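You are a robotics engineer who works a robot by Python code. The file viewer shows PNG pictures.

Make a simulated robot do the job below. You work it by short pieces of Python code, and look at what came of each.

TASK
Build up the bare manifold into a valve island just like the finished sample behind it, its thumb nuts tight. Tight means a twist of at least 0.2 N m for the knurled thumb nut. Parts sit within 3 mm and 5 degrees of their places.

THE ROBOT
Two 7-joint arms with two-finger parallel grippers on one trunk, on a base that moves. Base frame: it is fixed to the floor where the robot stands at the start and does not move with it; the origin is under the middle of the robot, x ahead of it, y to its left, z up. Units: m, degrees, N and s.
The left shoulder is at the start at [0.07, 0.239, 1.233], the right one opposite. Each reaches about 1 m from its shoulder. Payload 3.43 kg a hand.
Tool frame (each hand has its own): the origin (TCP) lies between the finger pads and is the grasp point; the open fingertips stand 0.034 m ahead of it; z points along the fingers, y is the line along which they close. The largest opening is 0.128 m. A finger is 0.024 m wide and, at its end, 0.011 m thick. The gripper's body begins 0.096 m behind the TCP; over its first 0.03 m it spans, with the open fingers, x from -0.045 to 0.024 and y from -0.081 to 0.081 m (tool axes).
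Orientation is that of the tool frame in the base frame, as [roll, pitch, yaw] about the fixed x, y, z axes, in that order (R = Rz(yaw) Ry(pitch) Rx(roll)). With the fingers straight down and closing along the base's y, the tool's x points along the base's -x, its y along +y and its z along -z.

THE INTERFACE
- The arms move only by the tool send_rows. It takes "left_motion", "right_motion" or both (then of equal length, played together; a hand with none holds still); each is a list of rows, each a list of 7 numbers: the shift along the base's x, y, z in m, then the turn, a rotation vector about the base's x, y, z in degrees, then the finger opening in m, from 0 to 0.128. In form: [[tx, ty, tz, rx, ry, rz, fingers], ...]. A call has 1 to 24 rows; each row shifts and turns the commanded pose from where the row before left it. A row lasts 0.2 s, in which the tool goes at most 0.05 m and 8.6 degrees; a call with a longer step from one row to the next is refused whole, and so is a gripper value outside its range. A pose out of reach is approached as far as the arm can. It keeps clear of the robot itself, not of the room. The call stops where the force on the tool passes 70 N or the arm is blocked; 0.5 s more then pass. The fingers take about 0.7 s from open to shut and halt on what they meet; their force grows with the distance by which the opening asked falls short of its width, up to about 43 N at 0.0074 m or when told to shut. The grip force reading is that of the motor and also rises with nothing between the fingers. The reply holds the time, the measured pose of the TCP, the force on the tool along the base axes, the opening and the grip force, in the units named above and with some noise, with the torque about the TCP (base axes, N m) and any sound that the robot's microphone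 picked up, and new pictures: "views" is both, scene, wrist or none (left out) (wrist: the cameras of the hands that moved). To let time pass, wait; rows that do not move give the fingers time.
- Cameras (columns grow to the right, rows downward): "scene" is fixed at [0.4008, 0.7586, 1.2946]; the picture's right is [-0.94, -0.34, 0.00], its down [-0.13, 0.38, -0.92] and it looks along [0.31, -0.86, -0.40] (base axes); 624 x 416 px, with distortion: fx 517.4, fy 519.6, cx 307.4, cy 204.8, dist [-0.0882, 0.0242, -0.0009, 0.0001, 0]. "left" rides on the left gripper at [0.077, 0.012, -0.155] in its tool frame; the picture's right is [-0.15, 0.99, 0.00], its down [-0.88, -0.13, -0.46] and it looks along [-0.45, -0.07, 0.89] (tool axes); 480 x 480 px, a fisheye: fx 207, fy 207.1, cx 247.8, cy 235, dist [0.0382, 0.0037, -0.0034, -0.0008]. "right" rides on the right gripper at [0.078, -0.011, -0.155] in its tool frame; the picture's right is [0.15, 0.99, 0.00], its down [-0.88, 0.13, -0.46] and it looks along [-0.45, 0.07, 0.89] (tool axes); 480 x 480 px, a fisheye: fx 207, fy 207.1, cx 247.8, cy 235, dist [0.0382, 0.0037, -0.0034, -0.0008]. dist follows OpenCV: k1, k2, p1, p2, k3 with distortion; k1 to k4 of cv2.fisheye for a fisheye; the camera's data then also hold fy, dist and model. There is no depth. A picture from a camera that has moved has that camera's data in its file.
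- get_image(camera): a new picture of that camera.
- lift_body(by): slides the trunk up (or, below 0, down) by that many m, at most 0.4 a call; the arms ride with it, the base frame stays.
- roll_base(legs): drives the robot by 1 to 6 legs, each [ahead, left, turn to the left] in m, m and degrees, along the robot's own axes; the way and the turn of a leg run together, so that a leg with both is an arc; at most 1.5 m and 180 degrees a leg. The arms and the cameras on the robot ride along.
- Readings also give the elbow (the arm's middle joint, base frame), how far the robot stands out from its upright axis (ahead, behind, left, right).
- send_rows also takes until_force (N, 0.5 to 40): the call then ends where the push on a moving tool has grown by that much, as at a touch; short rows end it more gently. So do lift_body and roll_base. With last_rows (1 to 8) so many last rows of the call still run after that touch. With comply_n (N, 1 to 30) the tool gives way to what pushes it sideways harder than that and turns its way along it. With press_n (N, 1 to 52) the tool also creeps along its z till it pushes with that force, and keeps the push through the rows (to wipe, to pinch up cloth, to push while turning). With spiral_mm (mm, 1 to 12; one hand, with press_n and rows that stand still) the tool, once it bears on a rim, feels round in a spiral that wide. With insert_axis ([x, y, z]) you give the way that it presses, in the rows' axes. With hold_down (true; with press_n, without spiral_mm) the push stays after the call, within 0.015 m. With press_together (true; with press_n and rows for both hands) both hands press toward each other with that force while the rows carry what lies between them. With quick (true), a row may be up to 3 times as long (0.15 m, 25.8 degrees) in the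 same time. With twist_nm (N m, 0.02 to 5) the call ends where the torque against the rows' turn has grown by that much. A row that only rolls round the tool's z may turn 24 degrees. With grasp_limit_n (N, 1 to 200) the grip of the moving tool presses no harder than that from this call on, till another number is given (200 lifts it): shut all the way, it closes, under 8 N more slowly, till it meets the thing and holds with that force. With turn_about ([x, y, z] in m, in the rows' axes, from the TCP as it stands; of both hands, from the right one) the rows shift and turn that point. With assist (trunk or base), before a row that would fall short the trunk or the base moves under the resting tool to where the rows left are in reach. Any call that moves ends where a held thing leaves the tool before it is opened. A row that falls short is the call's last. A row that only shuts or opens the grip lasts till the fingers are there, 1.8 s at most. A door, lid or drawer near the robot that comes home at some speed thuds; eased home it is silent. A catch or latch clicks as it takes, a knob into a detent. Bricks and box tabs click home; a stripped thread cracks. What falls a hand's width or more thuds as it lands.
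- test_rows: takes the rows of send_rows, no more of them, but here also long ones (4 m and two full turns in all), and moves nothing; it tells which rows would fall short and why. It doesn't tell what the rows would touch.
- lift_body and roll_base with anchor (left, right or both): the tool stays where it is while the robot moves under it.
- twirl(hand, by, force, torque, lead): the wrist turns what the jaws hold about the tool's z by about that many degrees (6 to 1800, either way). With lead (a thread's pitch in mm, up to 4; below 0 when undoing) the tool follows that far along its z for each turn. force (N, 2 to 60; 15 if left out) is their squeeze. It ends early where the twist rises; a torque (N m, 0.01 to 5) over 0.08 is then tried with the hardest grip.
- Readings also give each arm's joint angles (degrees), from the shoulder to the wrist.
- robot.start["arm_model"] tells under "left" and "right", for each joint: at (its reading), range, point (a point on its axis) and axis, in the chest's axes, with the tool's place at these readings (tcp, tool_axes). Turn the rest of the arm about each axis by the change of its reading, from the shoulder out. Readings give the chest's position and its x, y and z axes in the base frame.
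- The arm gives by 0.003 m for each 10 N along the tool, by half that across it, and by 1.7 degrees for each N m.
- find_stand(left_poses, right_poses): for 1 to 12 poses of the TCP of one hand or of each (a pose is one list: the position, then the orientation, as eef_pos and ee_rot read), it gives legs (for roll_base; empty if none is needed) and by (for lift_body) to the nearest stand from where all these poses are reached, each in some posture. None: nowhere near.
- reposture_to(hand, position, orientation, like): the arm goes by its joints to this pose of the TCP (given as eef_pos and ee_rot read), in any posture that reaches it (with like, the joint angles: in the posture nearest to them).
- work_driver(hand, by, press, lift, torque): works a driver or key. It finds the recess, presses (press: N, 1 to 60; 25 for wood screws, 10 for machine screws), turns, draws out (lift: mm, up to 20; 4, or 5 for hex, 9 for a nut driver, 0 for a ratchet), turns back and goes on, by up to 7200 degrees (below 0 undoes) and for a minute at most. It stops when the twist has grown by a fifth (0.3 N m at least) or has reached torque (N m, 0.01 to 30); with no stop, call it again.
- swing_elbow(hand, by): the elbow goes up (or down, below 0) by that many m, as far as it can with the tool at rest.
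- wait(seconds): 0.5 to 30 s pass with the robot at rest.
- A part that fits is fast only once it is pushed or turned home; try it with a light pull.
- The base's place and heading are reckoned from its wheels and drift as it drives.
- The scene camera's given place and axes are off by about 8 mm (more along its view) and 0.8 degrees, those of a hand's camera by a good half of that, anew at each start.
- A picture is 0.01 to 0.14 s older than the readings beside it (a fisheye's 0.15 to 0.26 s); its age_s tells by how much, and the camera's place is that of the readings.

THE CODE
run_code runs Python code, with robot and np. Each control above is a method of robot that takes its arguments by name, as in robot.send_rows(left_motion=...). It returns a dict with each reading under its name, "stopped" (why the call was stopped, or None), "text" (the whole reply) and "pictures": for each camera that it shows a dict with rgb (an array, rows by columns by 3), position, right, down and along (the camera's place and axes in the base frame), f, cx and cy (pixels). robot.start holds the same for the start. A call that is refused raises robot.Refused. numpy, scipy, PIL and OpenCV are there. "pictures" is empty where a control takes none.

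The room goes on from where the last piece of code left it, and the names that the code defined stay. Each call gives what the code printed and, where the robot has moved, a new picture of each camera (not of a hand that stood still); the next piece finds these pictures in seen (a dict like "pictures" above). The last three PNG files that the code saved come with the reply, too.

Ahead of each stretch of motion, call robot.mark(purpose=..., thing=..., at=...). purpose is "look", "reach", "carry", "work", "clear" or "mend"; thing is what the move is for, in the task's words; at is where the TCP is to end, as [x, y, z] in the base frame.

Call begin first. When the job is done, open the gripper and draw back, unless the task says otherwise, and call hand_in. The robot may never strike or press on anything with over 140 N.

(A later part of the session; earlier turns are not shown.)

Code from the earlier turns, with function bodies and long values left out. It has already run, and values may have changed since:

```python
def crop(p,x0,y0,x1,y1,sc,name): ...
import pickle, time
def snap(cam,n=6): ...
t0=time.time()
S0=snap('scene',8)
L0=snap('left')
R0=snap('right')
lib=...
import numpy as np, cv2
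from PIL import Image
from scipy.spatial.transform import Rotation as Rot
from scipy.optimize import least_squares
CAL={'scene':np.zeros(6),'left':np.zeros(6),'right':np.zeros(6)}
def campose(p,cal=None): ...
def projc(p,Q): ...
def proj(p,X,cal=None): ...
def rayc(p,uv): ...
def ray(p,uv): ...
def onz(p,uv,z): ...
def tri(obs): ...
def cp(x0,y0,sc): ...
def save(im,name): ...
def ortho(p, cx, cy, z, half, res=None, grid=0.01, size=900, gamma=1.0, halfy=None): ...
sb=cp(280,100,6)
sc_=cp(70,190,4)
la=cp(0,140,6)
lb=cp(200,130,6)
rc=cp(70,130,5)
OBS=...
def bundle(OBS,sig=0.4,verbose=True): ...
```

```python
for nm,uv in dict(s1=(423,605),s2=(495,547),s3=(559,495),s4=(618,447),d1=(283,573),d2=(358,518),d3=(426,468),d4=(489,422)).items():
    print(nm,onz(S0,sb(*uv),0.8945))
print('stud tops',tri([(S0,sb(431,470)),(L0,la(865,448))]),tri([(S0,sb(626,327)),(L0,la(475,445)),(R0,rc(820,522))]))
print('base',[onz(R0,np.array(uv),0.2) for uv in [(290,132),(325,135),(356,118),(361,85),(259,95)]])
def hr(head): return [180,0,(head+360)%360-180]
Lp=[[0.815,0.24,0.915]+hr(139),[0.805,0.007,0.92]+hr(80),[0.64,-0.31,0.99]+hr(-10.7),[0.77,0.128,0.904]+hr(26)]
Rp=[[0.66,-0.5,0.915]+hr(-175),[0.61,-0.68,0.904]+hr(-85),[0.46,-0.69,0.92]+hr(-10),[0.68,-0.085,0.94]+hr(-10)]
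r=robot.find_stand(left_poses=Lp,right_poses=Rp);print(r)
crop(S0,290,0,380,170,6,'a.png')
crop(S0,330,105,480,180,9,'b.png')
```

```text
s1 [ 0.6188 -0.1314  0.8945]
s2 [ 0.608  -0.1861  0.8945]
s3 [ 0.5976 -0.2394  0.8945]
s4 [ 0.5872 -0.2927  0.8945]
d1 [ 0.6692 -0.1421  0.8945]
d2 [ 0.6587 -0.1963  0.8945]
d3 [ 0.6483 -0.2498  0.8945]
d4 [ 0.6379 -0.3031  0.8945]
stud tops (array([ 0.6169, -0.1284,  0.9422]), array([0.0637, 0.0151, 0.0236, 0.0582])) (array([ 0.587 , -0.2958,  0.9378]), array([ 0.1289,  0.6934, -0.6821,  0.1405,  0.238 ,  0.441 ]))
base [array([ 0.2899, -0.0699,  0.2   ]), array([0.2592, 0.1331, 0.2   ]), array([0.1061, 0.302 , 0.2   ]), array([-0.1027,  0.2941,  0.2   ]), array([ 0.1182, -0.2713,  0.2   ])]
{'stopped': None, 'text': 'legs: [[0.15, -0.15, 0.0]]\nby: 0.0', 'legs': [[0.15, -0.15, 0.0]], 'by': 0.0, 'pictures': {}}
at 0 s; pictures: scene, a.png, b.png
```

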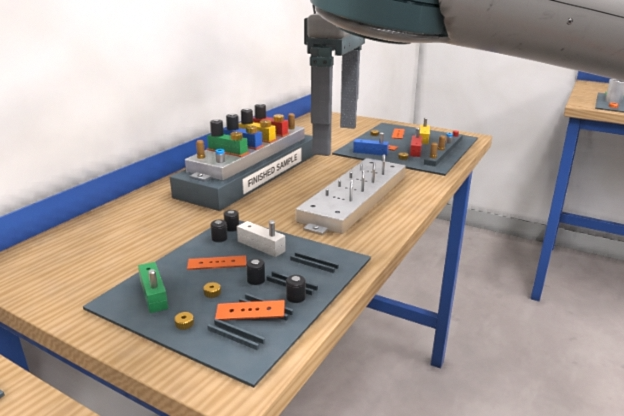

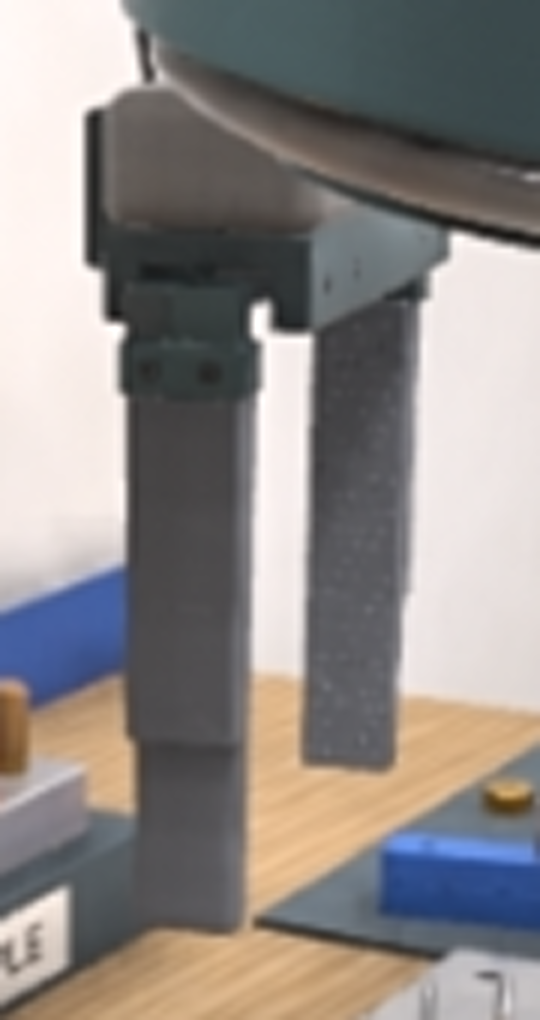

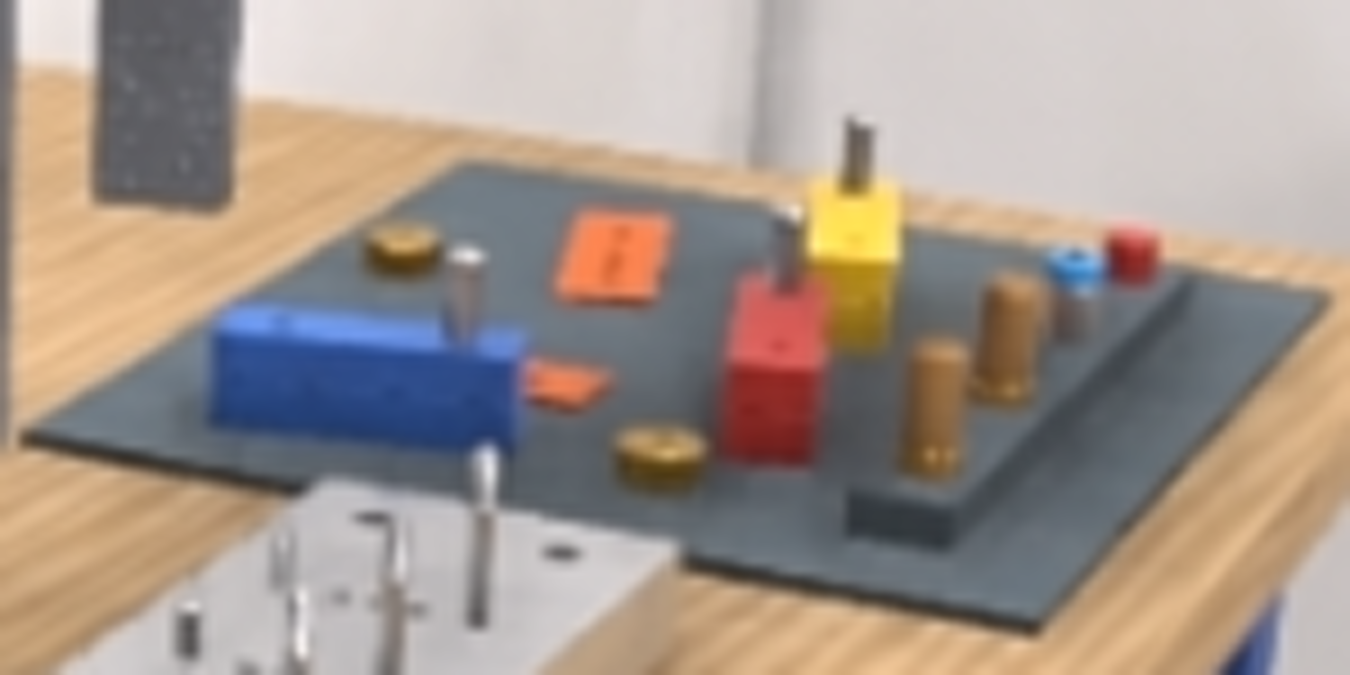

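```python
AM=robot.start['arm_model']
def fk(h,q):
    m=AM[h];R=np.eye(3);t=np.zeros(3);pts=[]
    for i in range(7):
        a=np.array(m['axis'][i]);p=np.array(m['point'][i]);pts.append(R@p+t)
        Ri=Rot.from_rotvec(a/np.linalg.norm(a)*np.radians(q[i]-m['at'][i])).as_matrix()
        t=R@(p-Ri@p)+t;R=R@Ri
    return R@np.array(m['tcp'])+t,R@np.array(m['tool_axes']).T,pts
def Rh(head): return Rot.from_euler('xyz',hr(head),degrees=True).as_matrix()
def ik(h,pos,head,stand,q0=None,cz=1.2326):
    Rb=Rot.from_euler('z',stand[2],degrees=True).as_matrix()
    p=Rb.T@(np.array(pos)-[stand[0],stand[1],cz]);R=Rb.T@Rh(head)
    m=AM[h];rg=np.array(m['range']);q0=np.array(m['at']) if q0 is None else np.array(q0)
    q0=q0.copy();q0[6]+=(1 if h=='left' else -1)*(head-stand[2]);q0=np.clip(q0,rg[:,0]+.1,rg[:,1]-.1)
    def f(q):
        a,b,_=fk(h,q);return np.r_[(a-p)*1000,np.degrees(Rot.from_matrix(b@R.T).as_rotvec())*3,(q-q0)*0.003]
    r=least_squares(f,q0,bounds=(rg[:,0],rg[:,1]));return np.round(r.x),np.round(np.linalg.norm(r.fun[:6]),2)
st=[0.11,-0.115,-10.9]
for pos,hd in [([0.815,0.24,0.915],139),([0.805,0.007,0.92],80),([0.64,-0.31,0.99],-11),([0.77,0.128,0.904],26),([0.62,0.176,.92],0),([0.644,-0.137,.93],-11)]:
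    print('L',pos,hd,ik('left',pos,hd,st))
for pos,hd in [([0.66,-0.5,0.915],-175),([0.61,-0.68,0.904],-85),([0.46,-0.69,0.92],-11),([0.68,-0.085,0.94],-11),([0.5,-0.48,0.92],-11),([0.61,-0.3,0.93],-11)]:
    print('R',pos,hd,ik('right',pos,hd,st))
```

```text
L [0.815, 0.24, 0.915] 139 (array([ 86.,  59., -97.,  84., -91.,  80.,  -5.]), np.float64(0.0))
L [0.805, 0.007, 0.92] 80 (array([ 86.,  39., -97.,  88., -92.,  81., -40.]), np.float64(0.0))
L [0.64, -0.31, 0.99] -11 (array([ 91.,   4., -93.,  89., -88.,  87., -95.]), np.float64(0.0))
L [0.77, 0.128, 0.904] 26 (array([ 85.,  54., -98.,  97., -94.,  79., -99.]), np.float64(0.0))
L [0.62, 0.176, 0.92] 0 (array([  87.,   71., -100.,  126.,  -99.,   80., -114.]), np.float64(0.0))
L [0.644, -0.137, 0.93] -11 (array([ 86.,  27., -96., 111., -96.,  84., -96.]), np.float64(0.0))
R [0.66, -0.5, 0.915] -175 (array([ 77.,  45., -84.,  98., -99.,  88.,  36.]), np.float64(0.0))
R [0.61, -0.68, 0.904] -85 (array([ 76.,  61., -84.,  91., -97.,  84., -76.]), np.float64(0.0))
R [0.46, -0.69, 0.92] -11 (array([  76.,   81.,  -87.,  115.,  -96.,   81., -146.]), np.float64(0.0))
R [0.68, -0.085, 0.94] -11 (array([ 82.,  -1., -89.,  83., -98.,  90., -96.]), np.float64(0.0))
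R [0.5, -0.48, 0.92] -11 (array([  72.,   59.,  -83.,  129., -102.,   90., -110.]), np.float64(0.0))
R [0.61, -0.3, 0.93] -11 (array([  77.,   29.,  -84.,  112., -100.,   94.,  -98.]), np.float64(0.0))
at 0 s; pictures: none, as the robot has not moved
```

```python
LOG=[];ST=dict(robot.start)
def upd(r,show=None):
    global ST
    ST.update({k:v for k,v in r.items() if k!='pictures'});LOG.append({k:v for k,v in r.items() if k!='pictures'})
    for h in ([show] if isinstance(show,str) else (show or [])):
        print(h,'t',r.get('t'),'pos',r.get(h+'_eef_pos'),'rot',r.get(h+'_ee_rot'),'F',r.get(h+'_wrist_force'),'T',r.get(h+'_ft_torque'),'op',r.get(h+'_opening'),'g',r.get(h+'_grasp_force'),'stop',r.get('stopped'))
    extra={k:v for k,v in r.items() if k not in robot.start and k!='pictures'}
    if extra: print('  extra',extra)
    return r
PICS={'S0':S0,'L0':L0,'R0':R0}
def shot(name,cam,n=6):
    p=snap(cam,n);p['cam']=cam;p['name']=name
    if cam!='scene':
        p['tcp']=np.array(ST[cam+'_eef_pos']);p['rot']=np.array(ST[cam+'_ee_rot']);p['open']=ST[cam+'_opening']
    PICS[name]=p;return p
robot.mark(purpose='reach',thing='manifold',at=[0.705,-0.166,1.107])
r=upd(robot.roll_base(legs=[[0.117,-0.107,-11.0]]),['left','right'])
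print(r['text'])
S1=shot('S1','scene');L1=shot('L1','left');R1=shot('R1','right')
print(S1['position'],L1['position'],R1['position'])
crop(L1,110,150,350,350,5,'a.png')
crop(R1,100,110,380,330,5,'b.png')
```

```text
left t 2.4 pos [0.7086, -0.1629, 1.107] rot [179.9, -0.1, 169.3] F [-0.3, 0.4, 0.5] T [0.01, 0.02, 0.0] op 0.1282 g 0.0 stop None
right t 2.4 pos [0.4834, -0.4784, 1.2308] rot [179.9, -0.1, 169.3] F [0.0, 0.9, 1.0] T [-0.01, -0.01, 0.0] op 0.1279 g 0.0 stop None
t: 2.4
left_eef_pos: [0.7086, -0.1629, 1.107]
left_ee_rot: [179.9, -0.1, 169.3]
left_wrist_force: [-0.3, 0.4, 0.5]
left_ft_torque: [0.01, 0.02, 0.0]
left_opening: 0.1282
left_grasp_force: 0.0
left_joint angles: [100.8, 23.2, -88.1, 96.2, -79.6, 95.0, -106.3]
left_elbow: [0.6382, 0.1665, 1.3093]
right_eef_pos: [0.4834, -0.4784, 1.2308]
right_ee_rot: [179.9, -0.1, 169.3]
right_wrist_force: [0.0, 0.9, 1.0]
right_ft_torque: [-0.01, -0.01, 0.0]
right_opening: 0.1279
right_grasp_force: 0.0
right_joint angles: [103.9, 54.0, -64.7, 122.1, -61.5, 115.1, -103.6]
right_elbow: [0.3319, -0.7346, 1.3099]
trunk travel left (down, up): [-0.713, 0.227]
robot x, y, heading: [0.105, -0.1142, -10.6]
stands out: [0.648, 0.299, 0.444, 0.649]
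chest position: [0.1123, -0.1169, 1.2324]
chest axes: [[0.9825, -0.1864, -0.0041], [0.1864, 0.9825, 0.001], [0.0039, -0.0017, 1.0]]
[0.4008 0.7586 1.2946] [ 0.6349 -0.1372  1.262 ] [ 0.4051 -0.4767  1.3862]
at 2 s; pictures: scene, right, left, a.png, b.png
```

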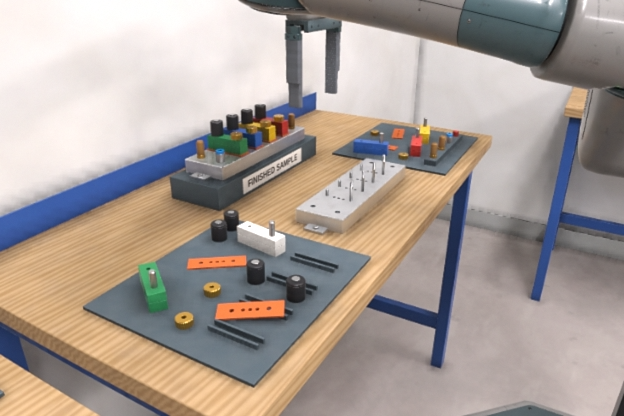

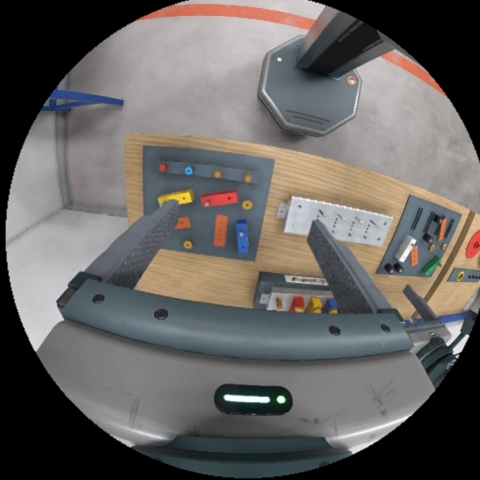

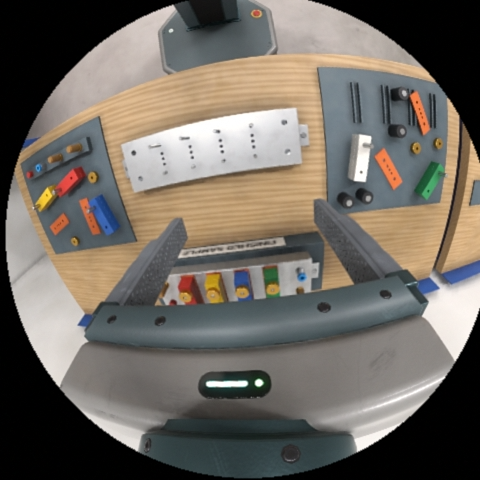

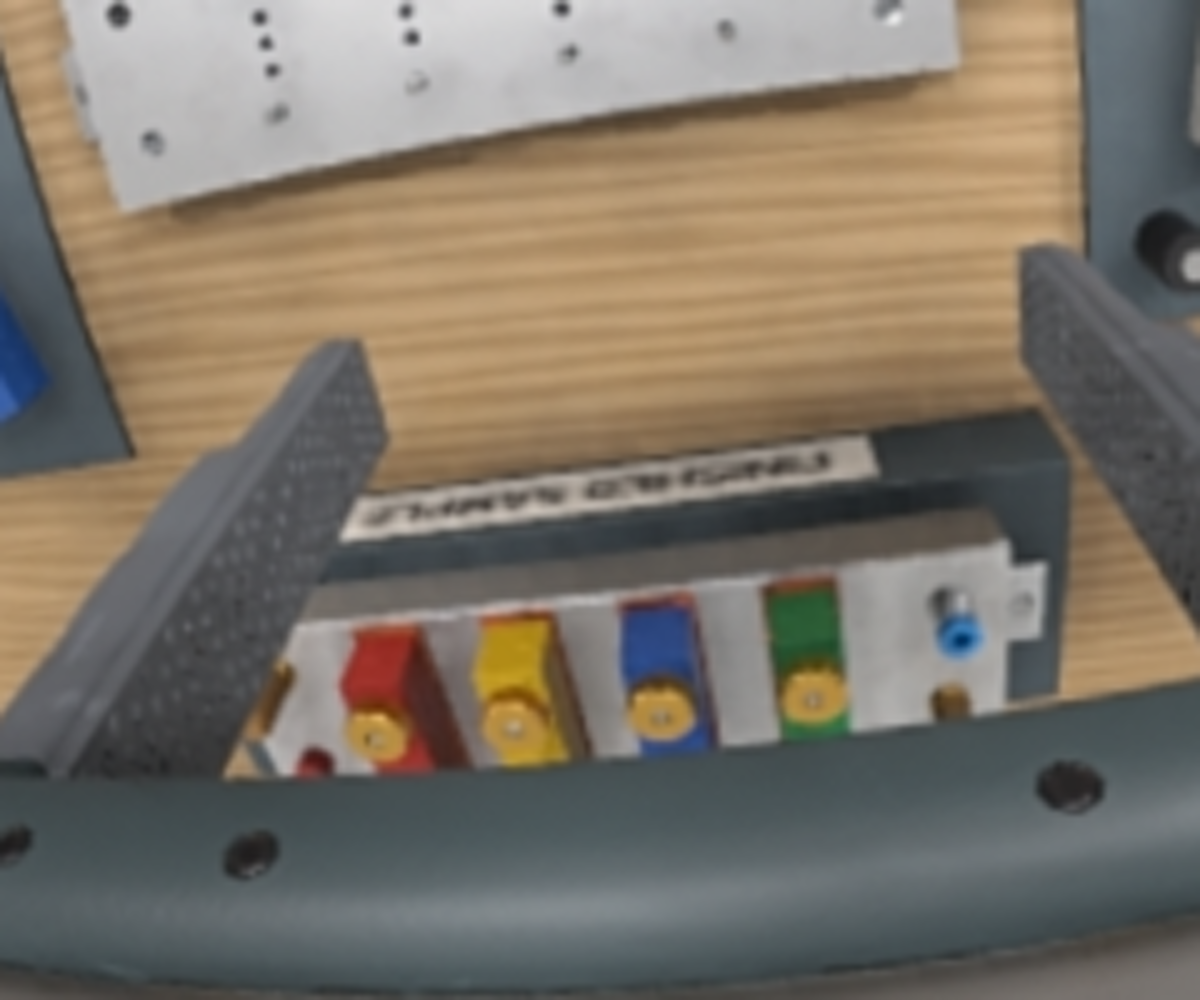

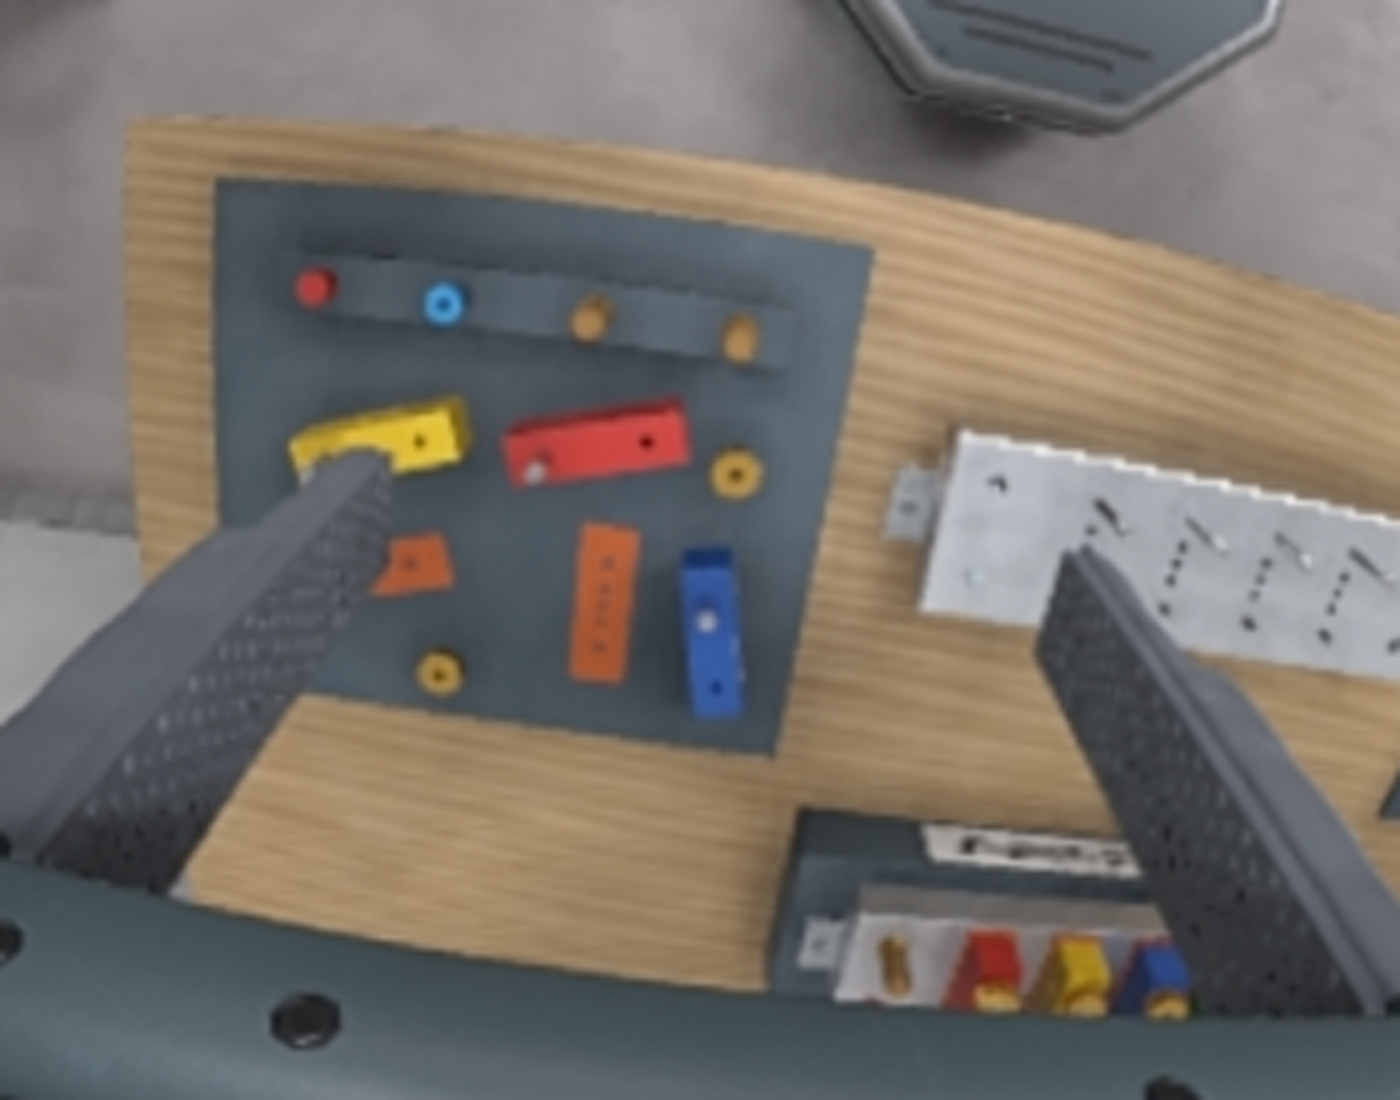

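```python
for p,r_ in [(L0,robot.start),(R0,robot.start),(L1,ST),(R1,ST)]:
    h=p['cam'];Rt=Rot.from_euler('xyz',r_[h+'_ee_rot'],degrees=True).as_matrix()
    print(h,Rt.T@(p['position']-r_[h+'_eef_pos']),Rt.T@p['right'],Rt.T@p['along'])
a=[robot.get_image(camera='left')['pictures']['left'] for i in range(3)]
print([x['position'] for x in a],[x['along'] for x in a],np.std(a[0]['rgb'].astype(float)-a[1]['rgb']))
print(seen['left']['position'],seen['left']['along'])
save(ortho(L1,0.628,-0.218,0.8945,0.09,halfy=0.19,size=1400),'a.png')
save(ortho(L1,0.72,0.16,0.875,0.17,size=1100,grid=0.02),'b.png')
save(ortho(R1,0.58,-0.58,0.875,0.17,size=1100,grid=0.02),'c.png')
```

```text
left [ 0.0763  0.012  -0.156 ] [-0.146   0.9892  0.0024] [-0.4497 -0.0685  0.8906]
right [ 0.0796 -0.0111 -0.1549] [ 0.1464  0.9893 -0.0026] [-0.4512  0.0691  0.8897]
left [ 0.0775  0.0118 -0.1548] [-0.148  0.989  0.001] [-0.4502 -0.0682  0.8903]
right [ 0.0775 -0.0126 -0.1553] [ 0.1464  0.9892 -0.0013] [-0.4505  0.0678  0.8902]
[array([ 0.6349, -0.1372,  1.262 ]), array([ 0.6349, -0.1372,  1.262 ]), array([ 0.6349, -0.1372,  1.262 ])] [array([ 0.4285, -0.1488, -0.8912]), array([ 0.4285, -0.1488, -0.8912]), array([ 0.4285, -0.1488, -0.8912])] 3.3593821533380863
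[ 0.6349 -0.1372  1.262 ] [ 0.4285 -0.1488 -0.8912]
at 2 s; pictures: a.png, b.png, c.png
```

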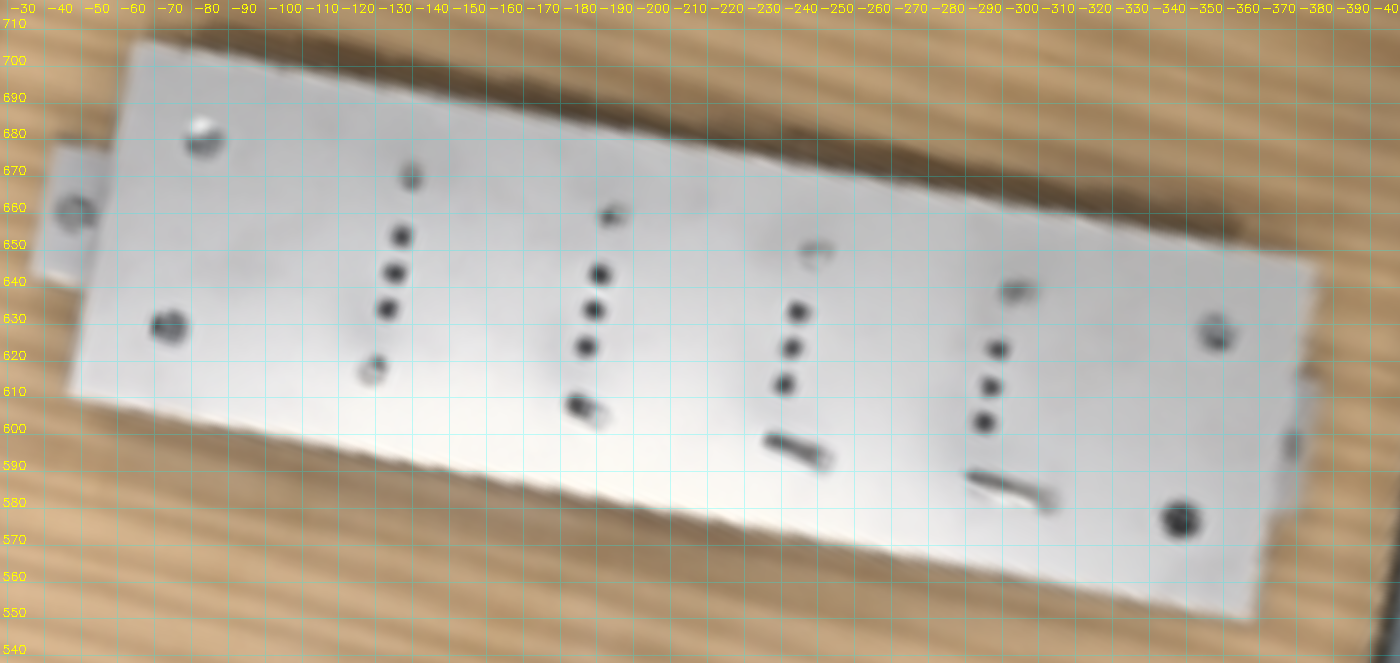

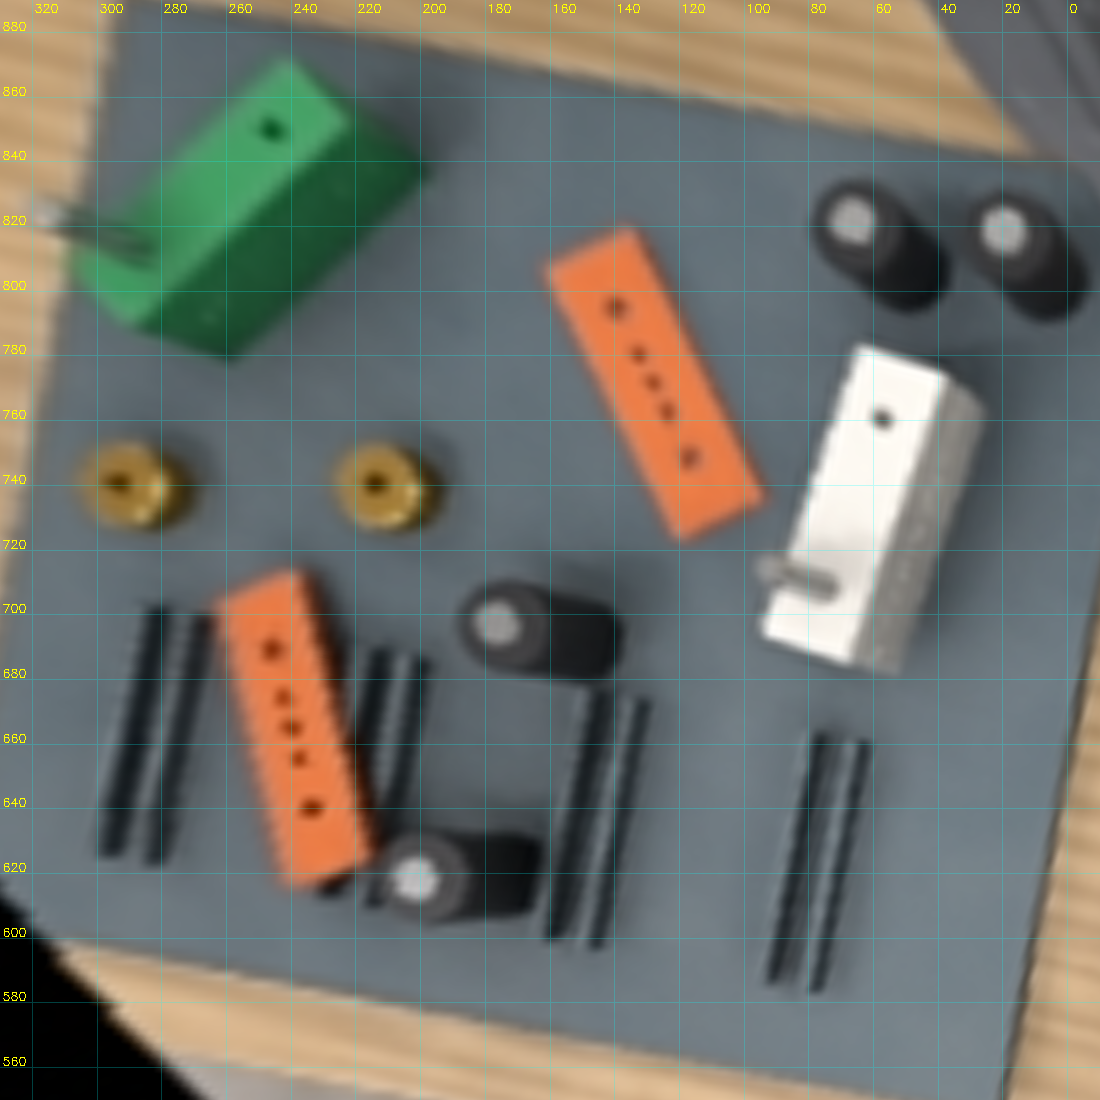

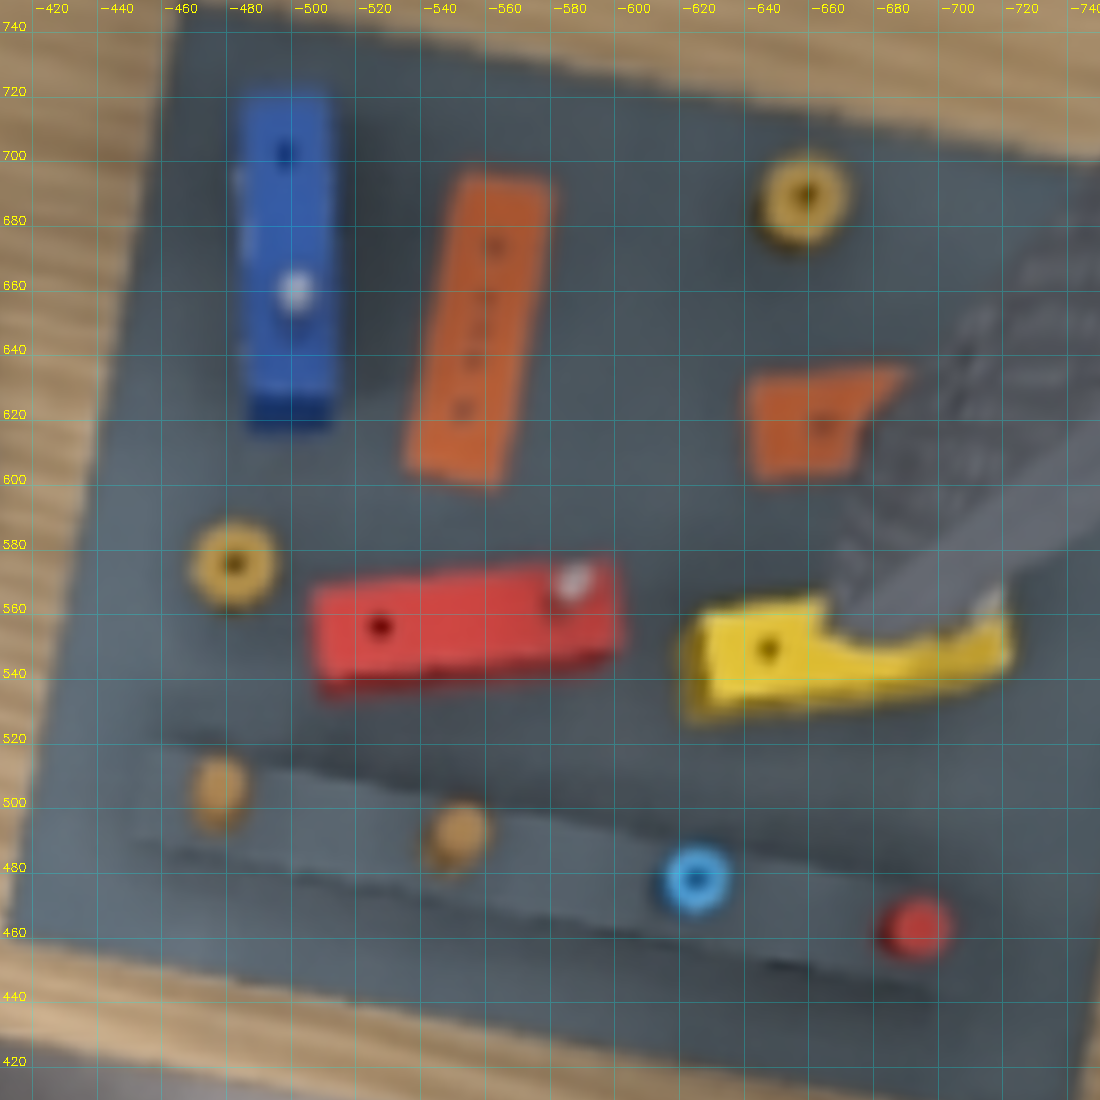

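```python
lib2=r'''
from scipy.special import erf
def blob(p,X,rad,sign=-1,win=1.9,chan=None,uv0=None,search=2.0,blur=0.75):
    X=np.asarray(X,float);uv=proj(p,X)
    J=np.stack([proj(p,X+[1e-4,0,0])-uv,proj(p,X+[0,1e-4,0])-uv],1)/1e-4
    if uv0 is not None: uv=np.array(uv0,float)
    im=p['rgb'].astype(float);g=im.mean(2) if chan is None else im@np.array(chan,float)
    Ji=np.linalg.inv(J);s=np.sqrt(abs(np.linalg.det(J)))
    if not(8<uv[0]<g.shape[1]-8 and 8<uv[1]<g.shape[0]-8): return None
    if search:
        sg=max(0.7,rad*s*0.6);d=sign*(cv2.GaussianBlur(g,(0,0),sg)-cv2.GaussianBlur(g,(0,0),sg*1.6))
        k=int(np.ceil(search));u0,v0=int(round(uv[0])),int(round(uv[1]))
        w=d[v0-k:v0+k+1,u0-k:u0+k+1];i,j=np.unravel_index(np.argmax(w),w.shape);uv=np.array([u0-k+j,v0-k+i],float)
    for it in range(2):
        k=int(rad*win*np.linalg.norm(J,2))+4;u0,v0=int(round(uv[0])),int(round(uv[1]))
        U,V=np.meshgrid(np.arange(max(0,u0-k),min(g.shape[1],u0+k+1)),np.arange(max(0,v0-k),min(g.shape[0],v0+k+1)))
        D=np.stack([U-uv[0],V-uv[1]],-1);m=(np.linalg.norm(D@Ji.T,axis=-1)<rad*win)|(np.linalg.norm(D,axis=-1)<2.3)
        D=D[m];y=g[V[m],U[m]]
        if len(y)<10: return None
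        def f(x,ret=False):
            E=D-x[:2];Q=E@Ji.T;rr=np.linalg.norm(Q,axis=-1)+1e-9
            gr=np.linalg.norm((Q/rr[:,None])@Ji,axis=-1)+1e-9
            b=0.5*(erf((rad*x[2]-rr)/gr/blur/1.414)+erf((rad*x[2]+rr)/gr/blur/1.414))
            A=np.stack([b,np.ones_like(b)],1);c=np.linalg.lstsq(A,y,rcond=None)[0]
            if ret: return c,np.std(A@c-y)
            return np.r_[A@c-y,(x[2]-1)*10]
        r=least_squares(f,[0.01,0.01,1.0]);uv=uv+r.x[:2]
    c,e=f(r.x,True)
    return dict(uv=uv,amp=c[0]*sign,err=e,rad=rad*r.x[2])
def Rz(d): return Rot.from_euler('z',d,degrees=True).as_matrix()
SV={1:0.0825,2:0.0275,3:-0.0275,4:-0.0825}
MPTS={'h%d%d'%(k,j):np.array([(j-1)*0.01,SV[k],0]) for k in SV for j in range(3)}
def mpt(M,q): return np.array(M[:3])+np.asarray(q,float)@Rz(M[3]).T
'''
open('lib2.py','w').write(lib2);exec(lib2)
MAN=np.array([0.6285,-0.2163,0.8945,-10.8])
for p in [L1,L0,R1,R0,S1]:
    out=[]
    for k,q in MPTS.items():
        b=blob(p,mpt(MAN,q),0.0025,search=1)
        X=onz(p,b['uv'],MAN[2]);out.append((k,np.round((Rz(MAN[3]).T@(X-MAN[:3])-q)[:2]*1000,2),round(b['amp']),round(b['err'],1),round(b['rad']*1000,2)))
    print(p['name'] if 'name' in p else p['cam']);[print('  ',*o) for o in out]
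```

```text
L1
   h10 [-0.12  0.2 ] 151 3.5 2.38
   h11 [-0.16 -0.  ] 149 5.7 2.54
   h12 [0.04 0.07] 135 4.0 2.5
   h20 [-0.09  0.24] 155 3.0 2.26
   h21 [0.07 0.03] 168 5.6 2.38
   h22 [-0.05  0.2 ] 161 6.3 2.58
   h30 [-0.06  0.43] 149 4.1 2.35
   h31 [0.05 0.33] 147 4.3 2.21
   h32 [-0.08  0.47] 153 5.2 2.35
   h40 [-0.05  0.28] 154 3.0 2.41
   h41 [-0.27  0.3 ] 153 4.3 2.12
   h42 [0.18 0.3 ] 138 5.4 2.0
left
   h10 [-0.05 -1.9 ] 124 3.2 2.31
   h11 [ 0.32 -1.59] 119 2.4 2.43
   h12 [ 0.35 -1.67] 141 2.7 2.21
   h20 [ 0.18 -1.95] 112 5.0 2.79
   h21 [ 0.09 -1.84] 116 3.7 2.33
   h22 [ 0.39 -1.97] 113 2.7 2.14
   h30 [-0.02 -2.26] 114 3.7 2.36
   h31 [ 0.79 -2.23] 152 3.6 1.59
   h32 [ 0.6  -2.15] 154 3.3 1.81
   h40 [ 0.59 -2.53] 113 2.7 2.34
   h41 [ 0.51 -2.05] 97 3.6 2.31
   h42 [ 0.57 -2.2 ] 96 2.6 2.43
R1
   h10 [0.09 0.21] 237 2.9 1.07
   h11 [ 0.23 -0.68] 112 6.5 1.58
   h12 [ 0.84 -0.09] 139 5.5 1.83
   h20 [ 1.05 -0.42] 84 4.1 2.64
   h21 [ 0.24 -0.84] 66 4.7 3.7
   h22 [ 0.86 -0.58] 65 2.8 2.93
   h30 [ 0.73 -0.46] 117 5.5 1.99
   h31 [ 0.61 -0.86] 158 6.5 1.41
   h32 [ 0.75 -0.84] 173 5.7 1.36
   h40 [ 0.76 -0.82] 112 3.7 1.75
   h41 [7.34 1.77] 25 7.2 5.71
   h42 [0.92 2.18] -9 6.7 1.95
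right
   h10 [ 0.86 -2.12] 78 3.8 2.36
   h11 [ 2.06 -1.72] 92 6.9 2.73
   h12 [ 0.84 -2.09] 137 7.6 1.56
   h20 [ 1.   -2.14] 122 5.7 1.74
   h21 [ 0.62 -2.43] 164 5.8 1.16
   h22 [ 1.05 -2.1 ] 250 5.8 0.88
   h30 [-5.04  2.14] 145 13.2 1.0
   h31 [ 0.67 -2.25] 81 5.5 1.84
   h32 [ 1.27 -2.04] 167 5.8 1.23
   h40 [ 2.89 -0.09] 275 13.3 0.81
   h41 [-6.45  0.36] 77 17.1 3.46
   h42 [ 0.86 -2.82] 116 7.3 1.61
S1
   h10 [-0.33 -0.36] 98 3.6 2.13
   h11 [ 0.13 -1.33] 732 6.9 0.51
   h12 [ 0.65 -2.02] 925 6.1 0.4
   h20 [ 1.06 -2.65] 76 5.7 2.07
   h21 [-2.86  6.71] 15 22.9 2.47
   h22 [ 0.21 -1.13] 436 5.6 0.7
   h30 [7.05 3.1 ] 67 17.1 9.04
   h31 [-1.76 -1.23] 191 18.6 0.56
   h32 [ 0.84 -2.26] 240 6.6 1.23
   h40 [ 0.72 -3.07] 61 16.6 6.65
   h41 [-7.68 -1.97] 160 2.3 2.11
   h42 [ 0.83 -1.61] 107 4.7 1.32
at 2 s; pictures: none, as the robot has not moved
```

```python
lib3=r'''
from scipy.ndimage import gaussian_filter1d
def _mount(a,r=0.0783,t=27.05):
    ca,sa_,ct,st_=np.cos(np.radians(a)),np.sin(np.radians(a)),np.cos(np.radians(t)),np.sin(np.radians(t))
    right=np.array([-sa_,ca,0]);along=np.array([-st_*ca,-st_*sa_,ct])
    return np.array([r*ca,r*sa_,-0.155]),np.stack([right,np.cross(along,right),along],1)
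MOUNT={'left':_mount(8.5),'right':_mount(-8.42)}
def toolpose(p,h=None):
    h=h or p['cam'];c,R=campose(p,np.zeros(6));mp,mR=MOUNT[h];Rt=R@mR.T
    return c-Rt@mp,Rt
def now(h): return toolpose(robot.get_image(camera=h)['pictures'][h],h)
def headof(R): return np.degrees(np.arctan2(-R[1,0],-R[0,0]))
def desc(pR):
    p,R=pR;return 'tcp %s head %.2f lean %s'%(np.round(p*1000,1),headof(R),np.round(np.degrees(R[:2,2]),2))
def plan(p0,R0,o0,wps,R1,o1,rv=None,step=0.045,rstep=8.3,blend=0.02,r0=0.0,r1=1.0,o0f=0.0,o1f=0.7,nmin=2):
    pts=np.array([p0]+list(wps),float);seg=np.linalg.norm(np.diff(pts,axis=0),axis=1)+1e-9;s=np.r_[0,np.cumsum(seg)];L=s[-1]
    ss=np.linspace(0,L,401);Pp=np.stack([np.interp(ss,s,pts[:,i]) for i in range(3)],1)
    if len(pts)>2 and blend:
        E=np.r_[2*Pp[0]-Pp[:0:-1],Pp,2*Pp[-1]-Pp[-2::-1]];Pp=gaussian_filter1d(E,blend/2/L*400,axis=0)[400:801]
    if rv is None: rv=np.degrees(Rot.from_matrix(R1@R0.T).as_rotvec())
    fr=np.clip((ss/L-r0)/(r1-r0),0,1);ang=np.linalg.norm(rv)
    dt=np.maximum(np.linalg.norm(np.diff(Pp,axis=0),axis=1)/step,np.diff(fr)*ang/rstep)+1e-9;T=np.r_[0,np.cumsum(dt)]
    n=max(nmin,int(np.ceil(T[-1]+1.0)))
    w=np.ones(n)
    if n>=3: w[0]=w[-1]=0.5
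    tt=np.r_[0,np.cumsum(w)]/w.sum()*T[-1]
    Q=np.stack([np.interp(tt,T,Pp[:,i]) for i in range(3)],1);F=np.interp(tt,T,fr);S=np.interp(tt,T,ss/L)
    return [list(Q[i+1]-Q[i])+list(rv*(F[i+1]-F[i]))+[o1 if S[i]>=o0f-1e-9 else o0] for i in range(n)]
def send(h,rows,show=True,**kw):
    rows=[[float(x) for x in r] for r in rows]
    for i in range(0,len(rows),24):
        part=rows[i:i+24]
        r=upd(robot.send_rows(**{h+'_motion':part},**kw),h if show else None)
        for w in part:
            CMD[h][0]=CMD[h][0]+np.array(w[:3]);CMD[h][1]=Rot.from_rotvec(w[3:6],degrees=True).as_matrix()@CMD[h][1];CMD[h][2]=w[6]
        if r['stopped']: break
    a=now(h);PAIRS.append((h,a,ST[h+'_eef_pos'],ST[h+'_ee_rot'],ST[h+'_joint angles']))
    if show: print('   now',desc(a),'| cmd',desc(CMD[h][:2]))
    if r['stopped']: CMD[h][0],CMD[h][1]=a
    return r
def go(h,wps,R1=None,o=None,test=True,skw={},**kw):
    p0,R0,o0=CMD[h]
    if R1 is None: R1=R0
    elif np.isscalar(R1): R1=Rh(R1)
    rows=plan(p0,R0,o0,wps,R1,o0 if o is None else o,**kw)
    if test:
        t=robot.test_rows(**{h+'_motion':[[float(x) for x in r] for r in rows[:24]]});print('test:',len(rows),t['text'][:300])
        if test=='only': return rows
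    return send(h,rows,**skw)
'''
open('lib3.py','w').write(lib3);exec(lib3)
PAIRS=[]
CMD={h:[*now(h),0.128] for h in ['left','right']}
print(desc(CMD['left'][:2]),desc(CMD['right'][:2]))
rows=go('left',[[0.765,0.09,1.03],[0.7715,0.129,0.975]],26.0,0.046,test='only',blend=0.05);print(np.array(rows))
```

```text
tcp [ 708.7 -162.8 1106.9] head -10.71 lean [-0.06  0.05] tcp [ 483.3 -479.3 1231.2] head -10.70 lean [-0.03  0.19]
test: 9 every row is in reach
[[ 0.0044  0.0196 -0.006  -0.002  -0.0049  2.2739  0.046 ]
 [ 0.0087  0.0392 -0.0119 -0.0039 -0.0097  4.5478  0.046 ]
 [ 0.0087  0.0392 -0.0119 -0.0039 -0.0097  4.5478  0.046 ]
 [ 0.0087  0.0392 -0.0119 -0.0039 -0.0097  4.5478  0.046 ]
 [ 0.0087  0.0392 -0.0119 -0.0039 -0.0097  4.5478  0.046 ]
 [ 0.0087  0.0391 -0.0123 -0.0039 -0.0098  4.5608  0.046 ]
 [ 0.0078  0.0366 -0.0183 -0.0041 -0.0101  4.7199  0.046 ]
 [ 0.005   0.0277 -0.0308 -0.0041 -0.01    4.684   0.046 ]
 [ 0.002   0.0122 -0.0169 -0.002  -0.0049  2.2805  0.046 ]]
at 2 s; pictures: scene
```

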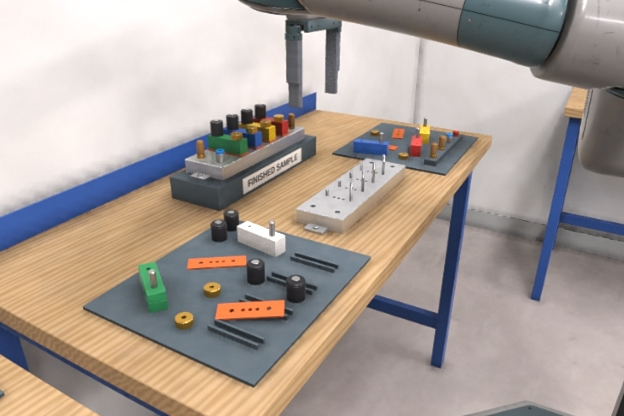

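```python
robot.mark(purpose='reach',thing='gasket',at=[0.7715,0.129,0.906])
send('left',rows)
L2=shot('L2','left')
save(ortho(L2,0.76,0.16,0.874,0.15,size=1100,grid=0.02),'a.png')
crop(L2,160,140,340,320,6,'b.png')
print(ST['left_joint angles'],ST['chest position'])
```

```text
left t 5.3 pos [0.7723, 0.1302, 0.9749] rot [180.0, -0.1, -154.1] F [-0.1, -0.9, -0.5] T [0.04, -0.04, -0.01] op 0.0464 g 0.0 stop None
  extra {"left joints allow a turn about the tool's z of": [70.0, -270.0]}
   now tcp [771.8 131.7 976.8] head 25.89 lean [ 0.11 -0.03] | cmd tcp [771.5 129.  975. ] head 26.00 lean [-0. -0.]
[91.0, 55.8, -94.5, 99.9, -90.1, 86.1, -99.4] [0.1125, -0.1148, 1.232]
at 5 s; pictures: scene, left, a.png, b.png
```

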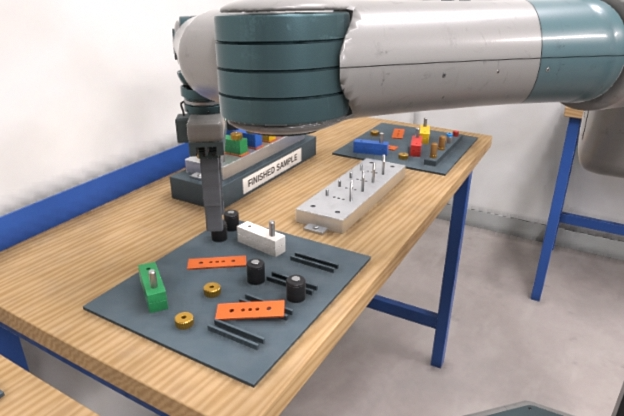

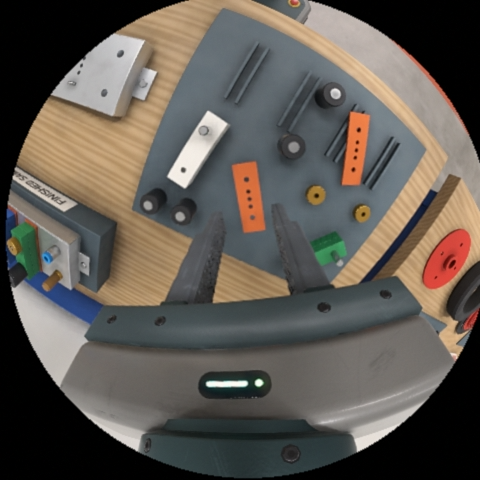

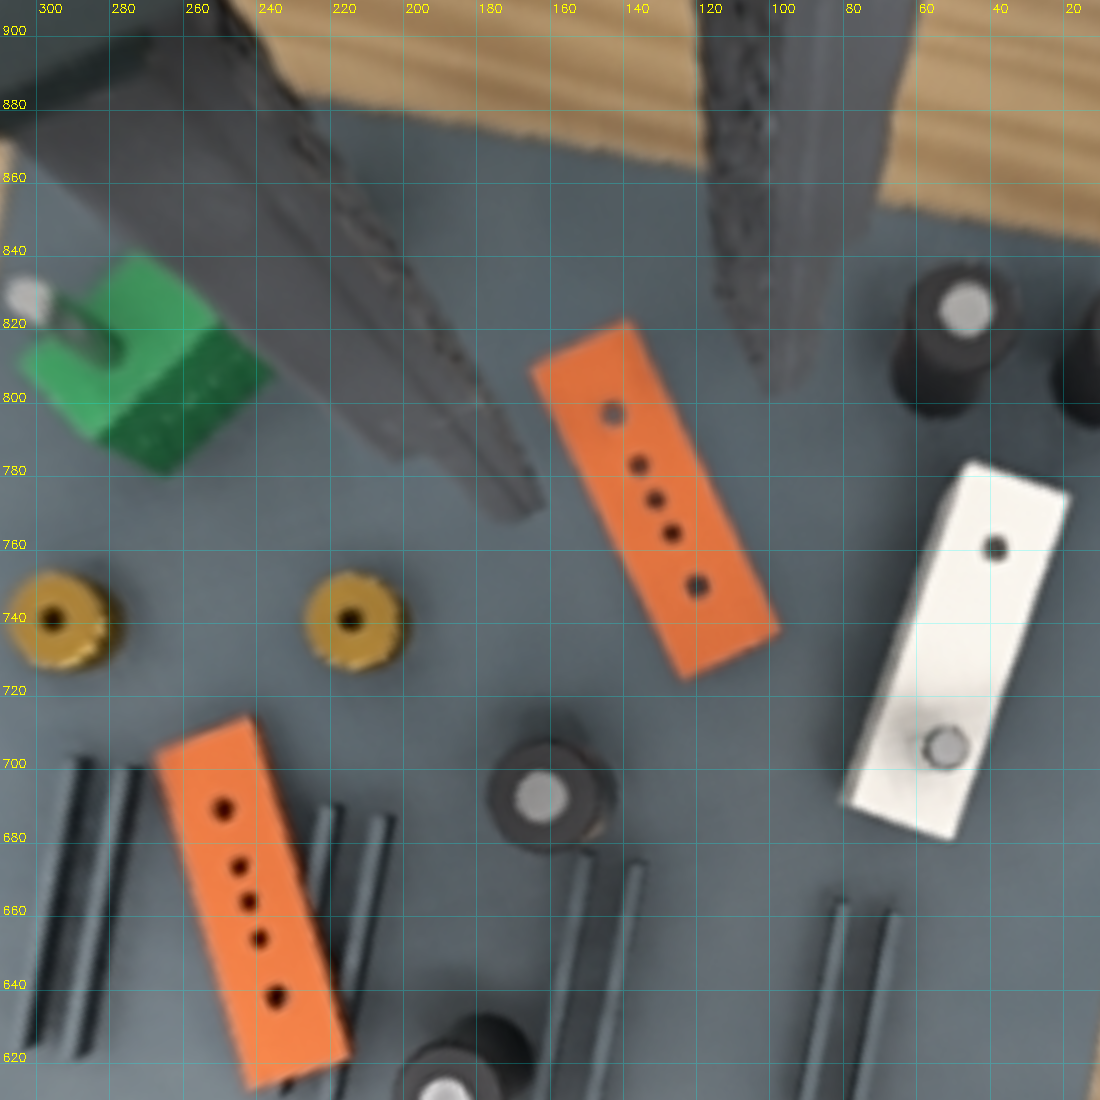

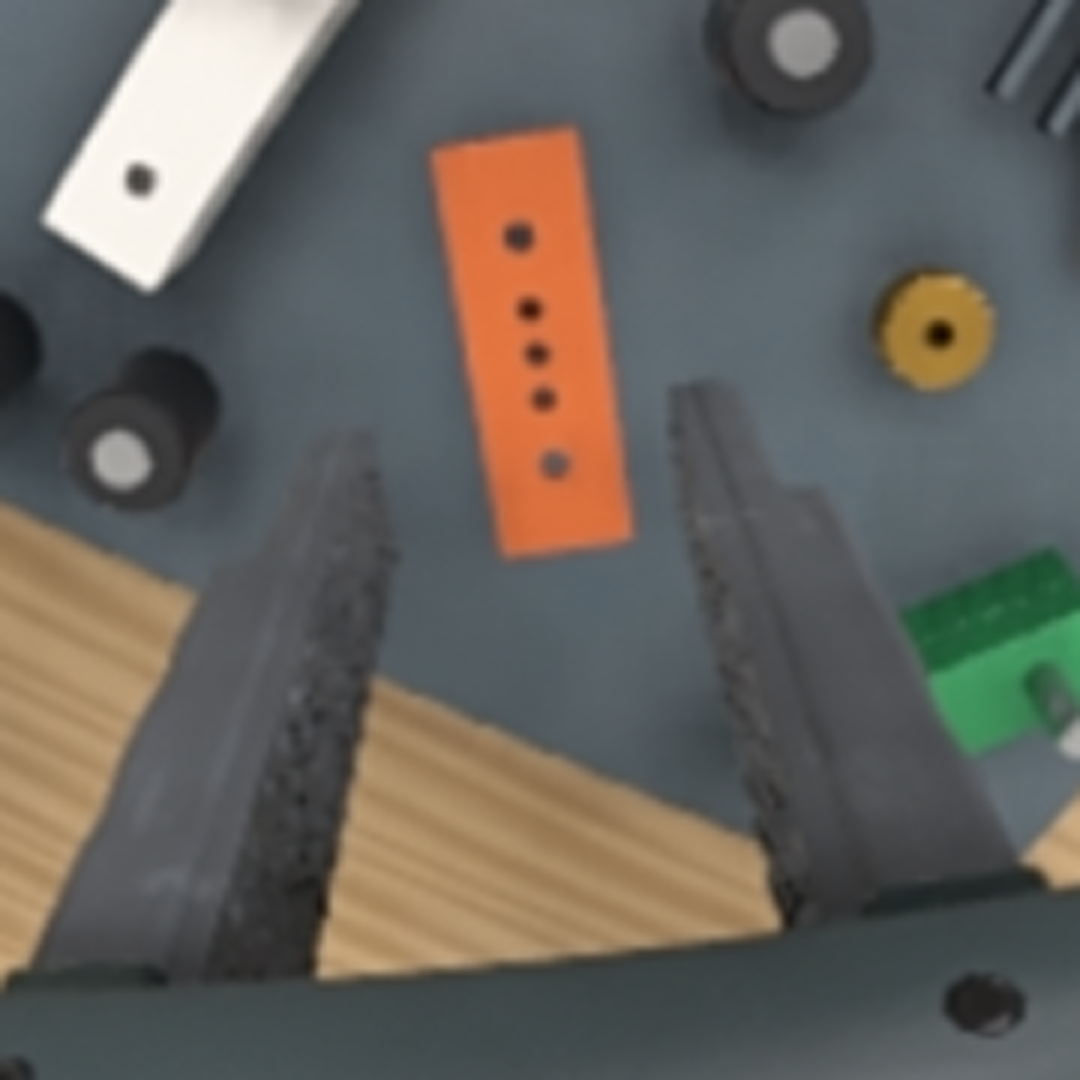

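```python
def toolcam(p):
    q=dict(p);mp,mR=MOUNT[p['cam']];q['position']=mp;q['right'],q['down'],q['along']=mR.T;return q
def zoom(p,x0,y0,x1,y1,sc,lines=[],pts=[],gamma=1.0):
    im=cv2.resize(p['rgb'][y0:y1,x0:x1],None,fx=sc,fy=sc,interpolation=cv2.INTER_CUBIC)
    if gamma!=1: im=(255*(im/255.)**gamma).astype(np.uint8)
    T=lambda uv:np.round((((np.asarray(uv)-[x0,y0])+.5)*sc-.5)*16).astype(np.int32)
    for l in lines: cv2.polylines(im,[T(l)],False,(0,255,0),1,cv2.LINE_AA,4)
    for q in pts: cv2.drawMarker(im,tuple(int(a) for a in np.round(T(q)/16)),(255,0,255),cv2.MARKER_CROSS,9,1)
    return im
def seg(*pts,n=12): return np.concatenate([np.linspace(a,b,n) for a,b in zip(pts[:-1],pts[1:])])
def flines(p,o):
    q=toolcam(p);out=[]
    for s in [-1,1]:
        y=s*o/2
        out.append(proj(q,seg([.012,y,-.07],[.012,y,.034],[-.012,y,.034],[-.012,y,-.05])))
        out.append(proj(q,seg([.012,y,.034],[.012,y+s*.011,.034],[.012,y+s*.011,0])))
    return out
save(zoom(L1,95,190,400,315,5,flines(L1,0.128),gamma=0.8),'a.png')
save(zoom(L2,160,190,340,315,8,flines(L2,0.046),gamma=0.7),'b.png')
save(zoom(R1,85,190,395,320,5,flines(R1,0.128),gamma=0.8),'c.png')
```

```text
at 5 s; pictures: a.png, b.png, c.png
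```

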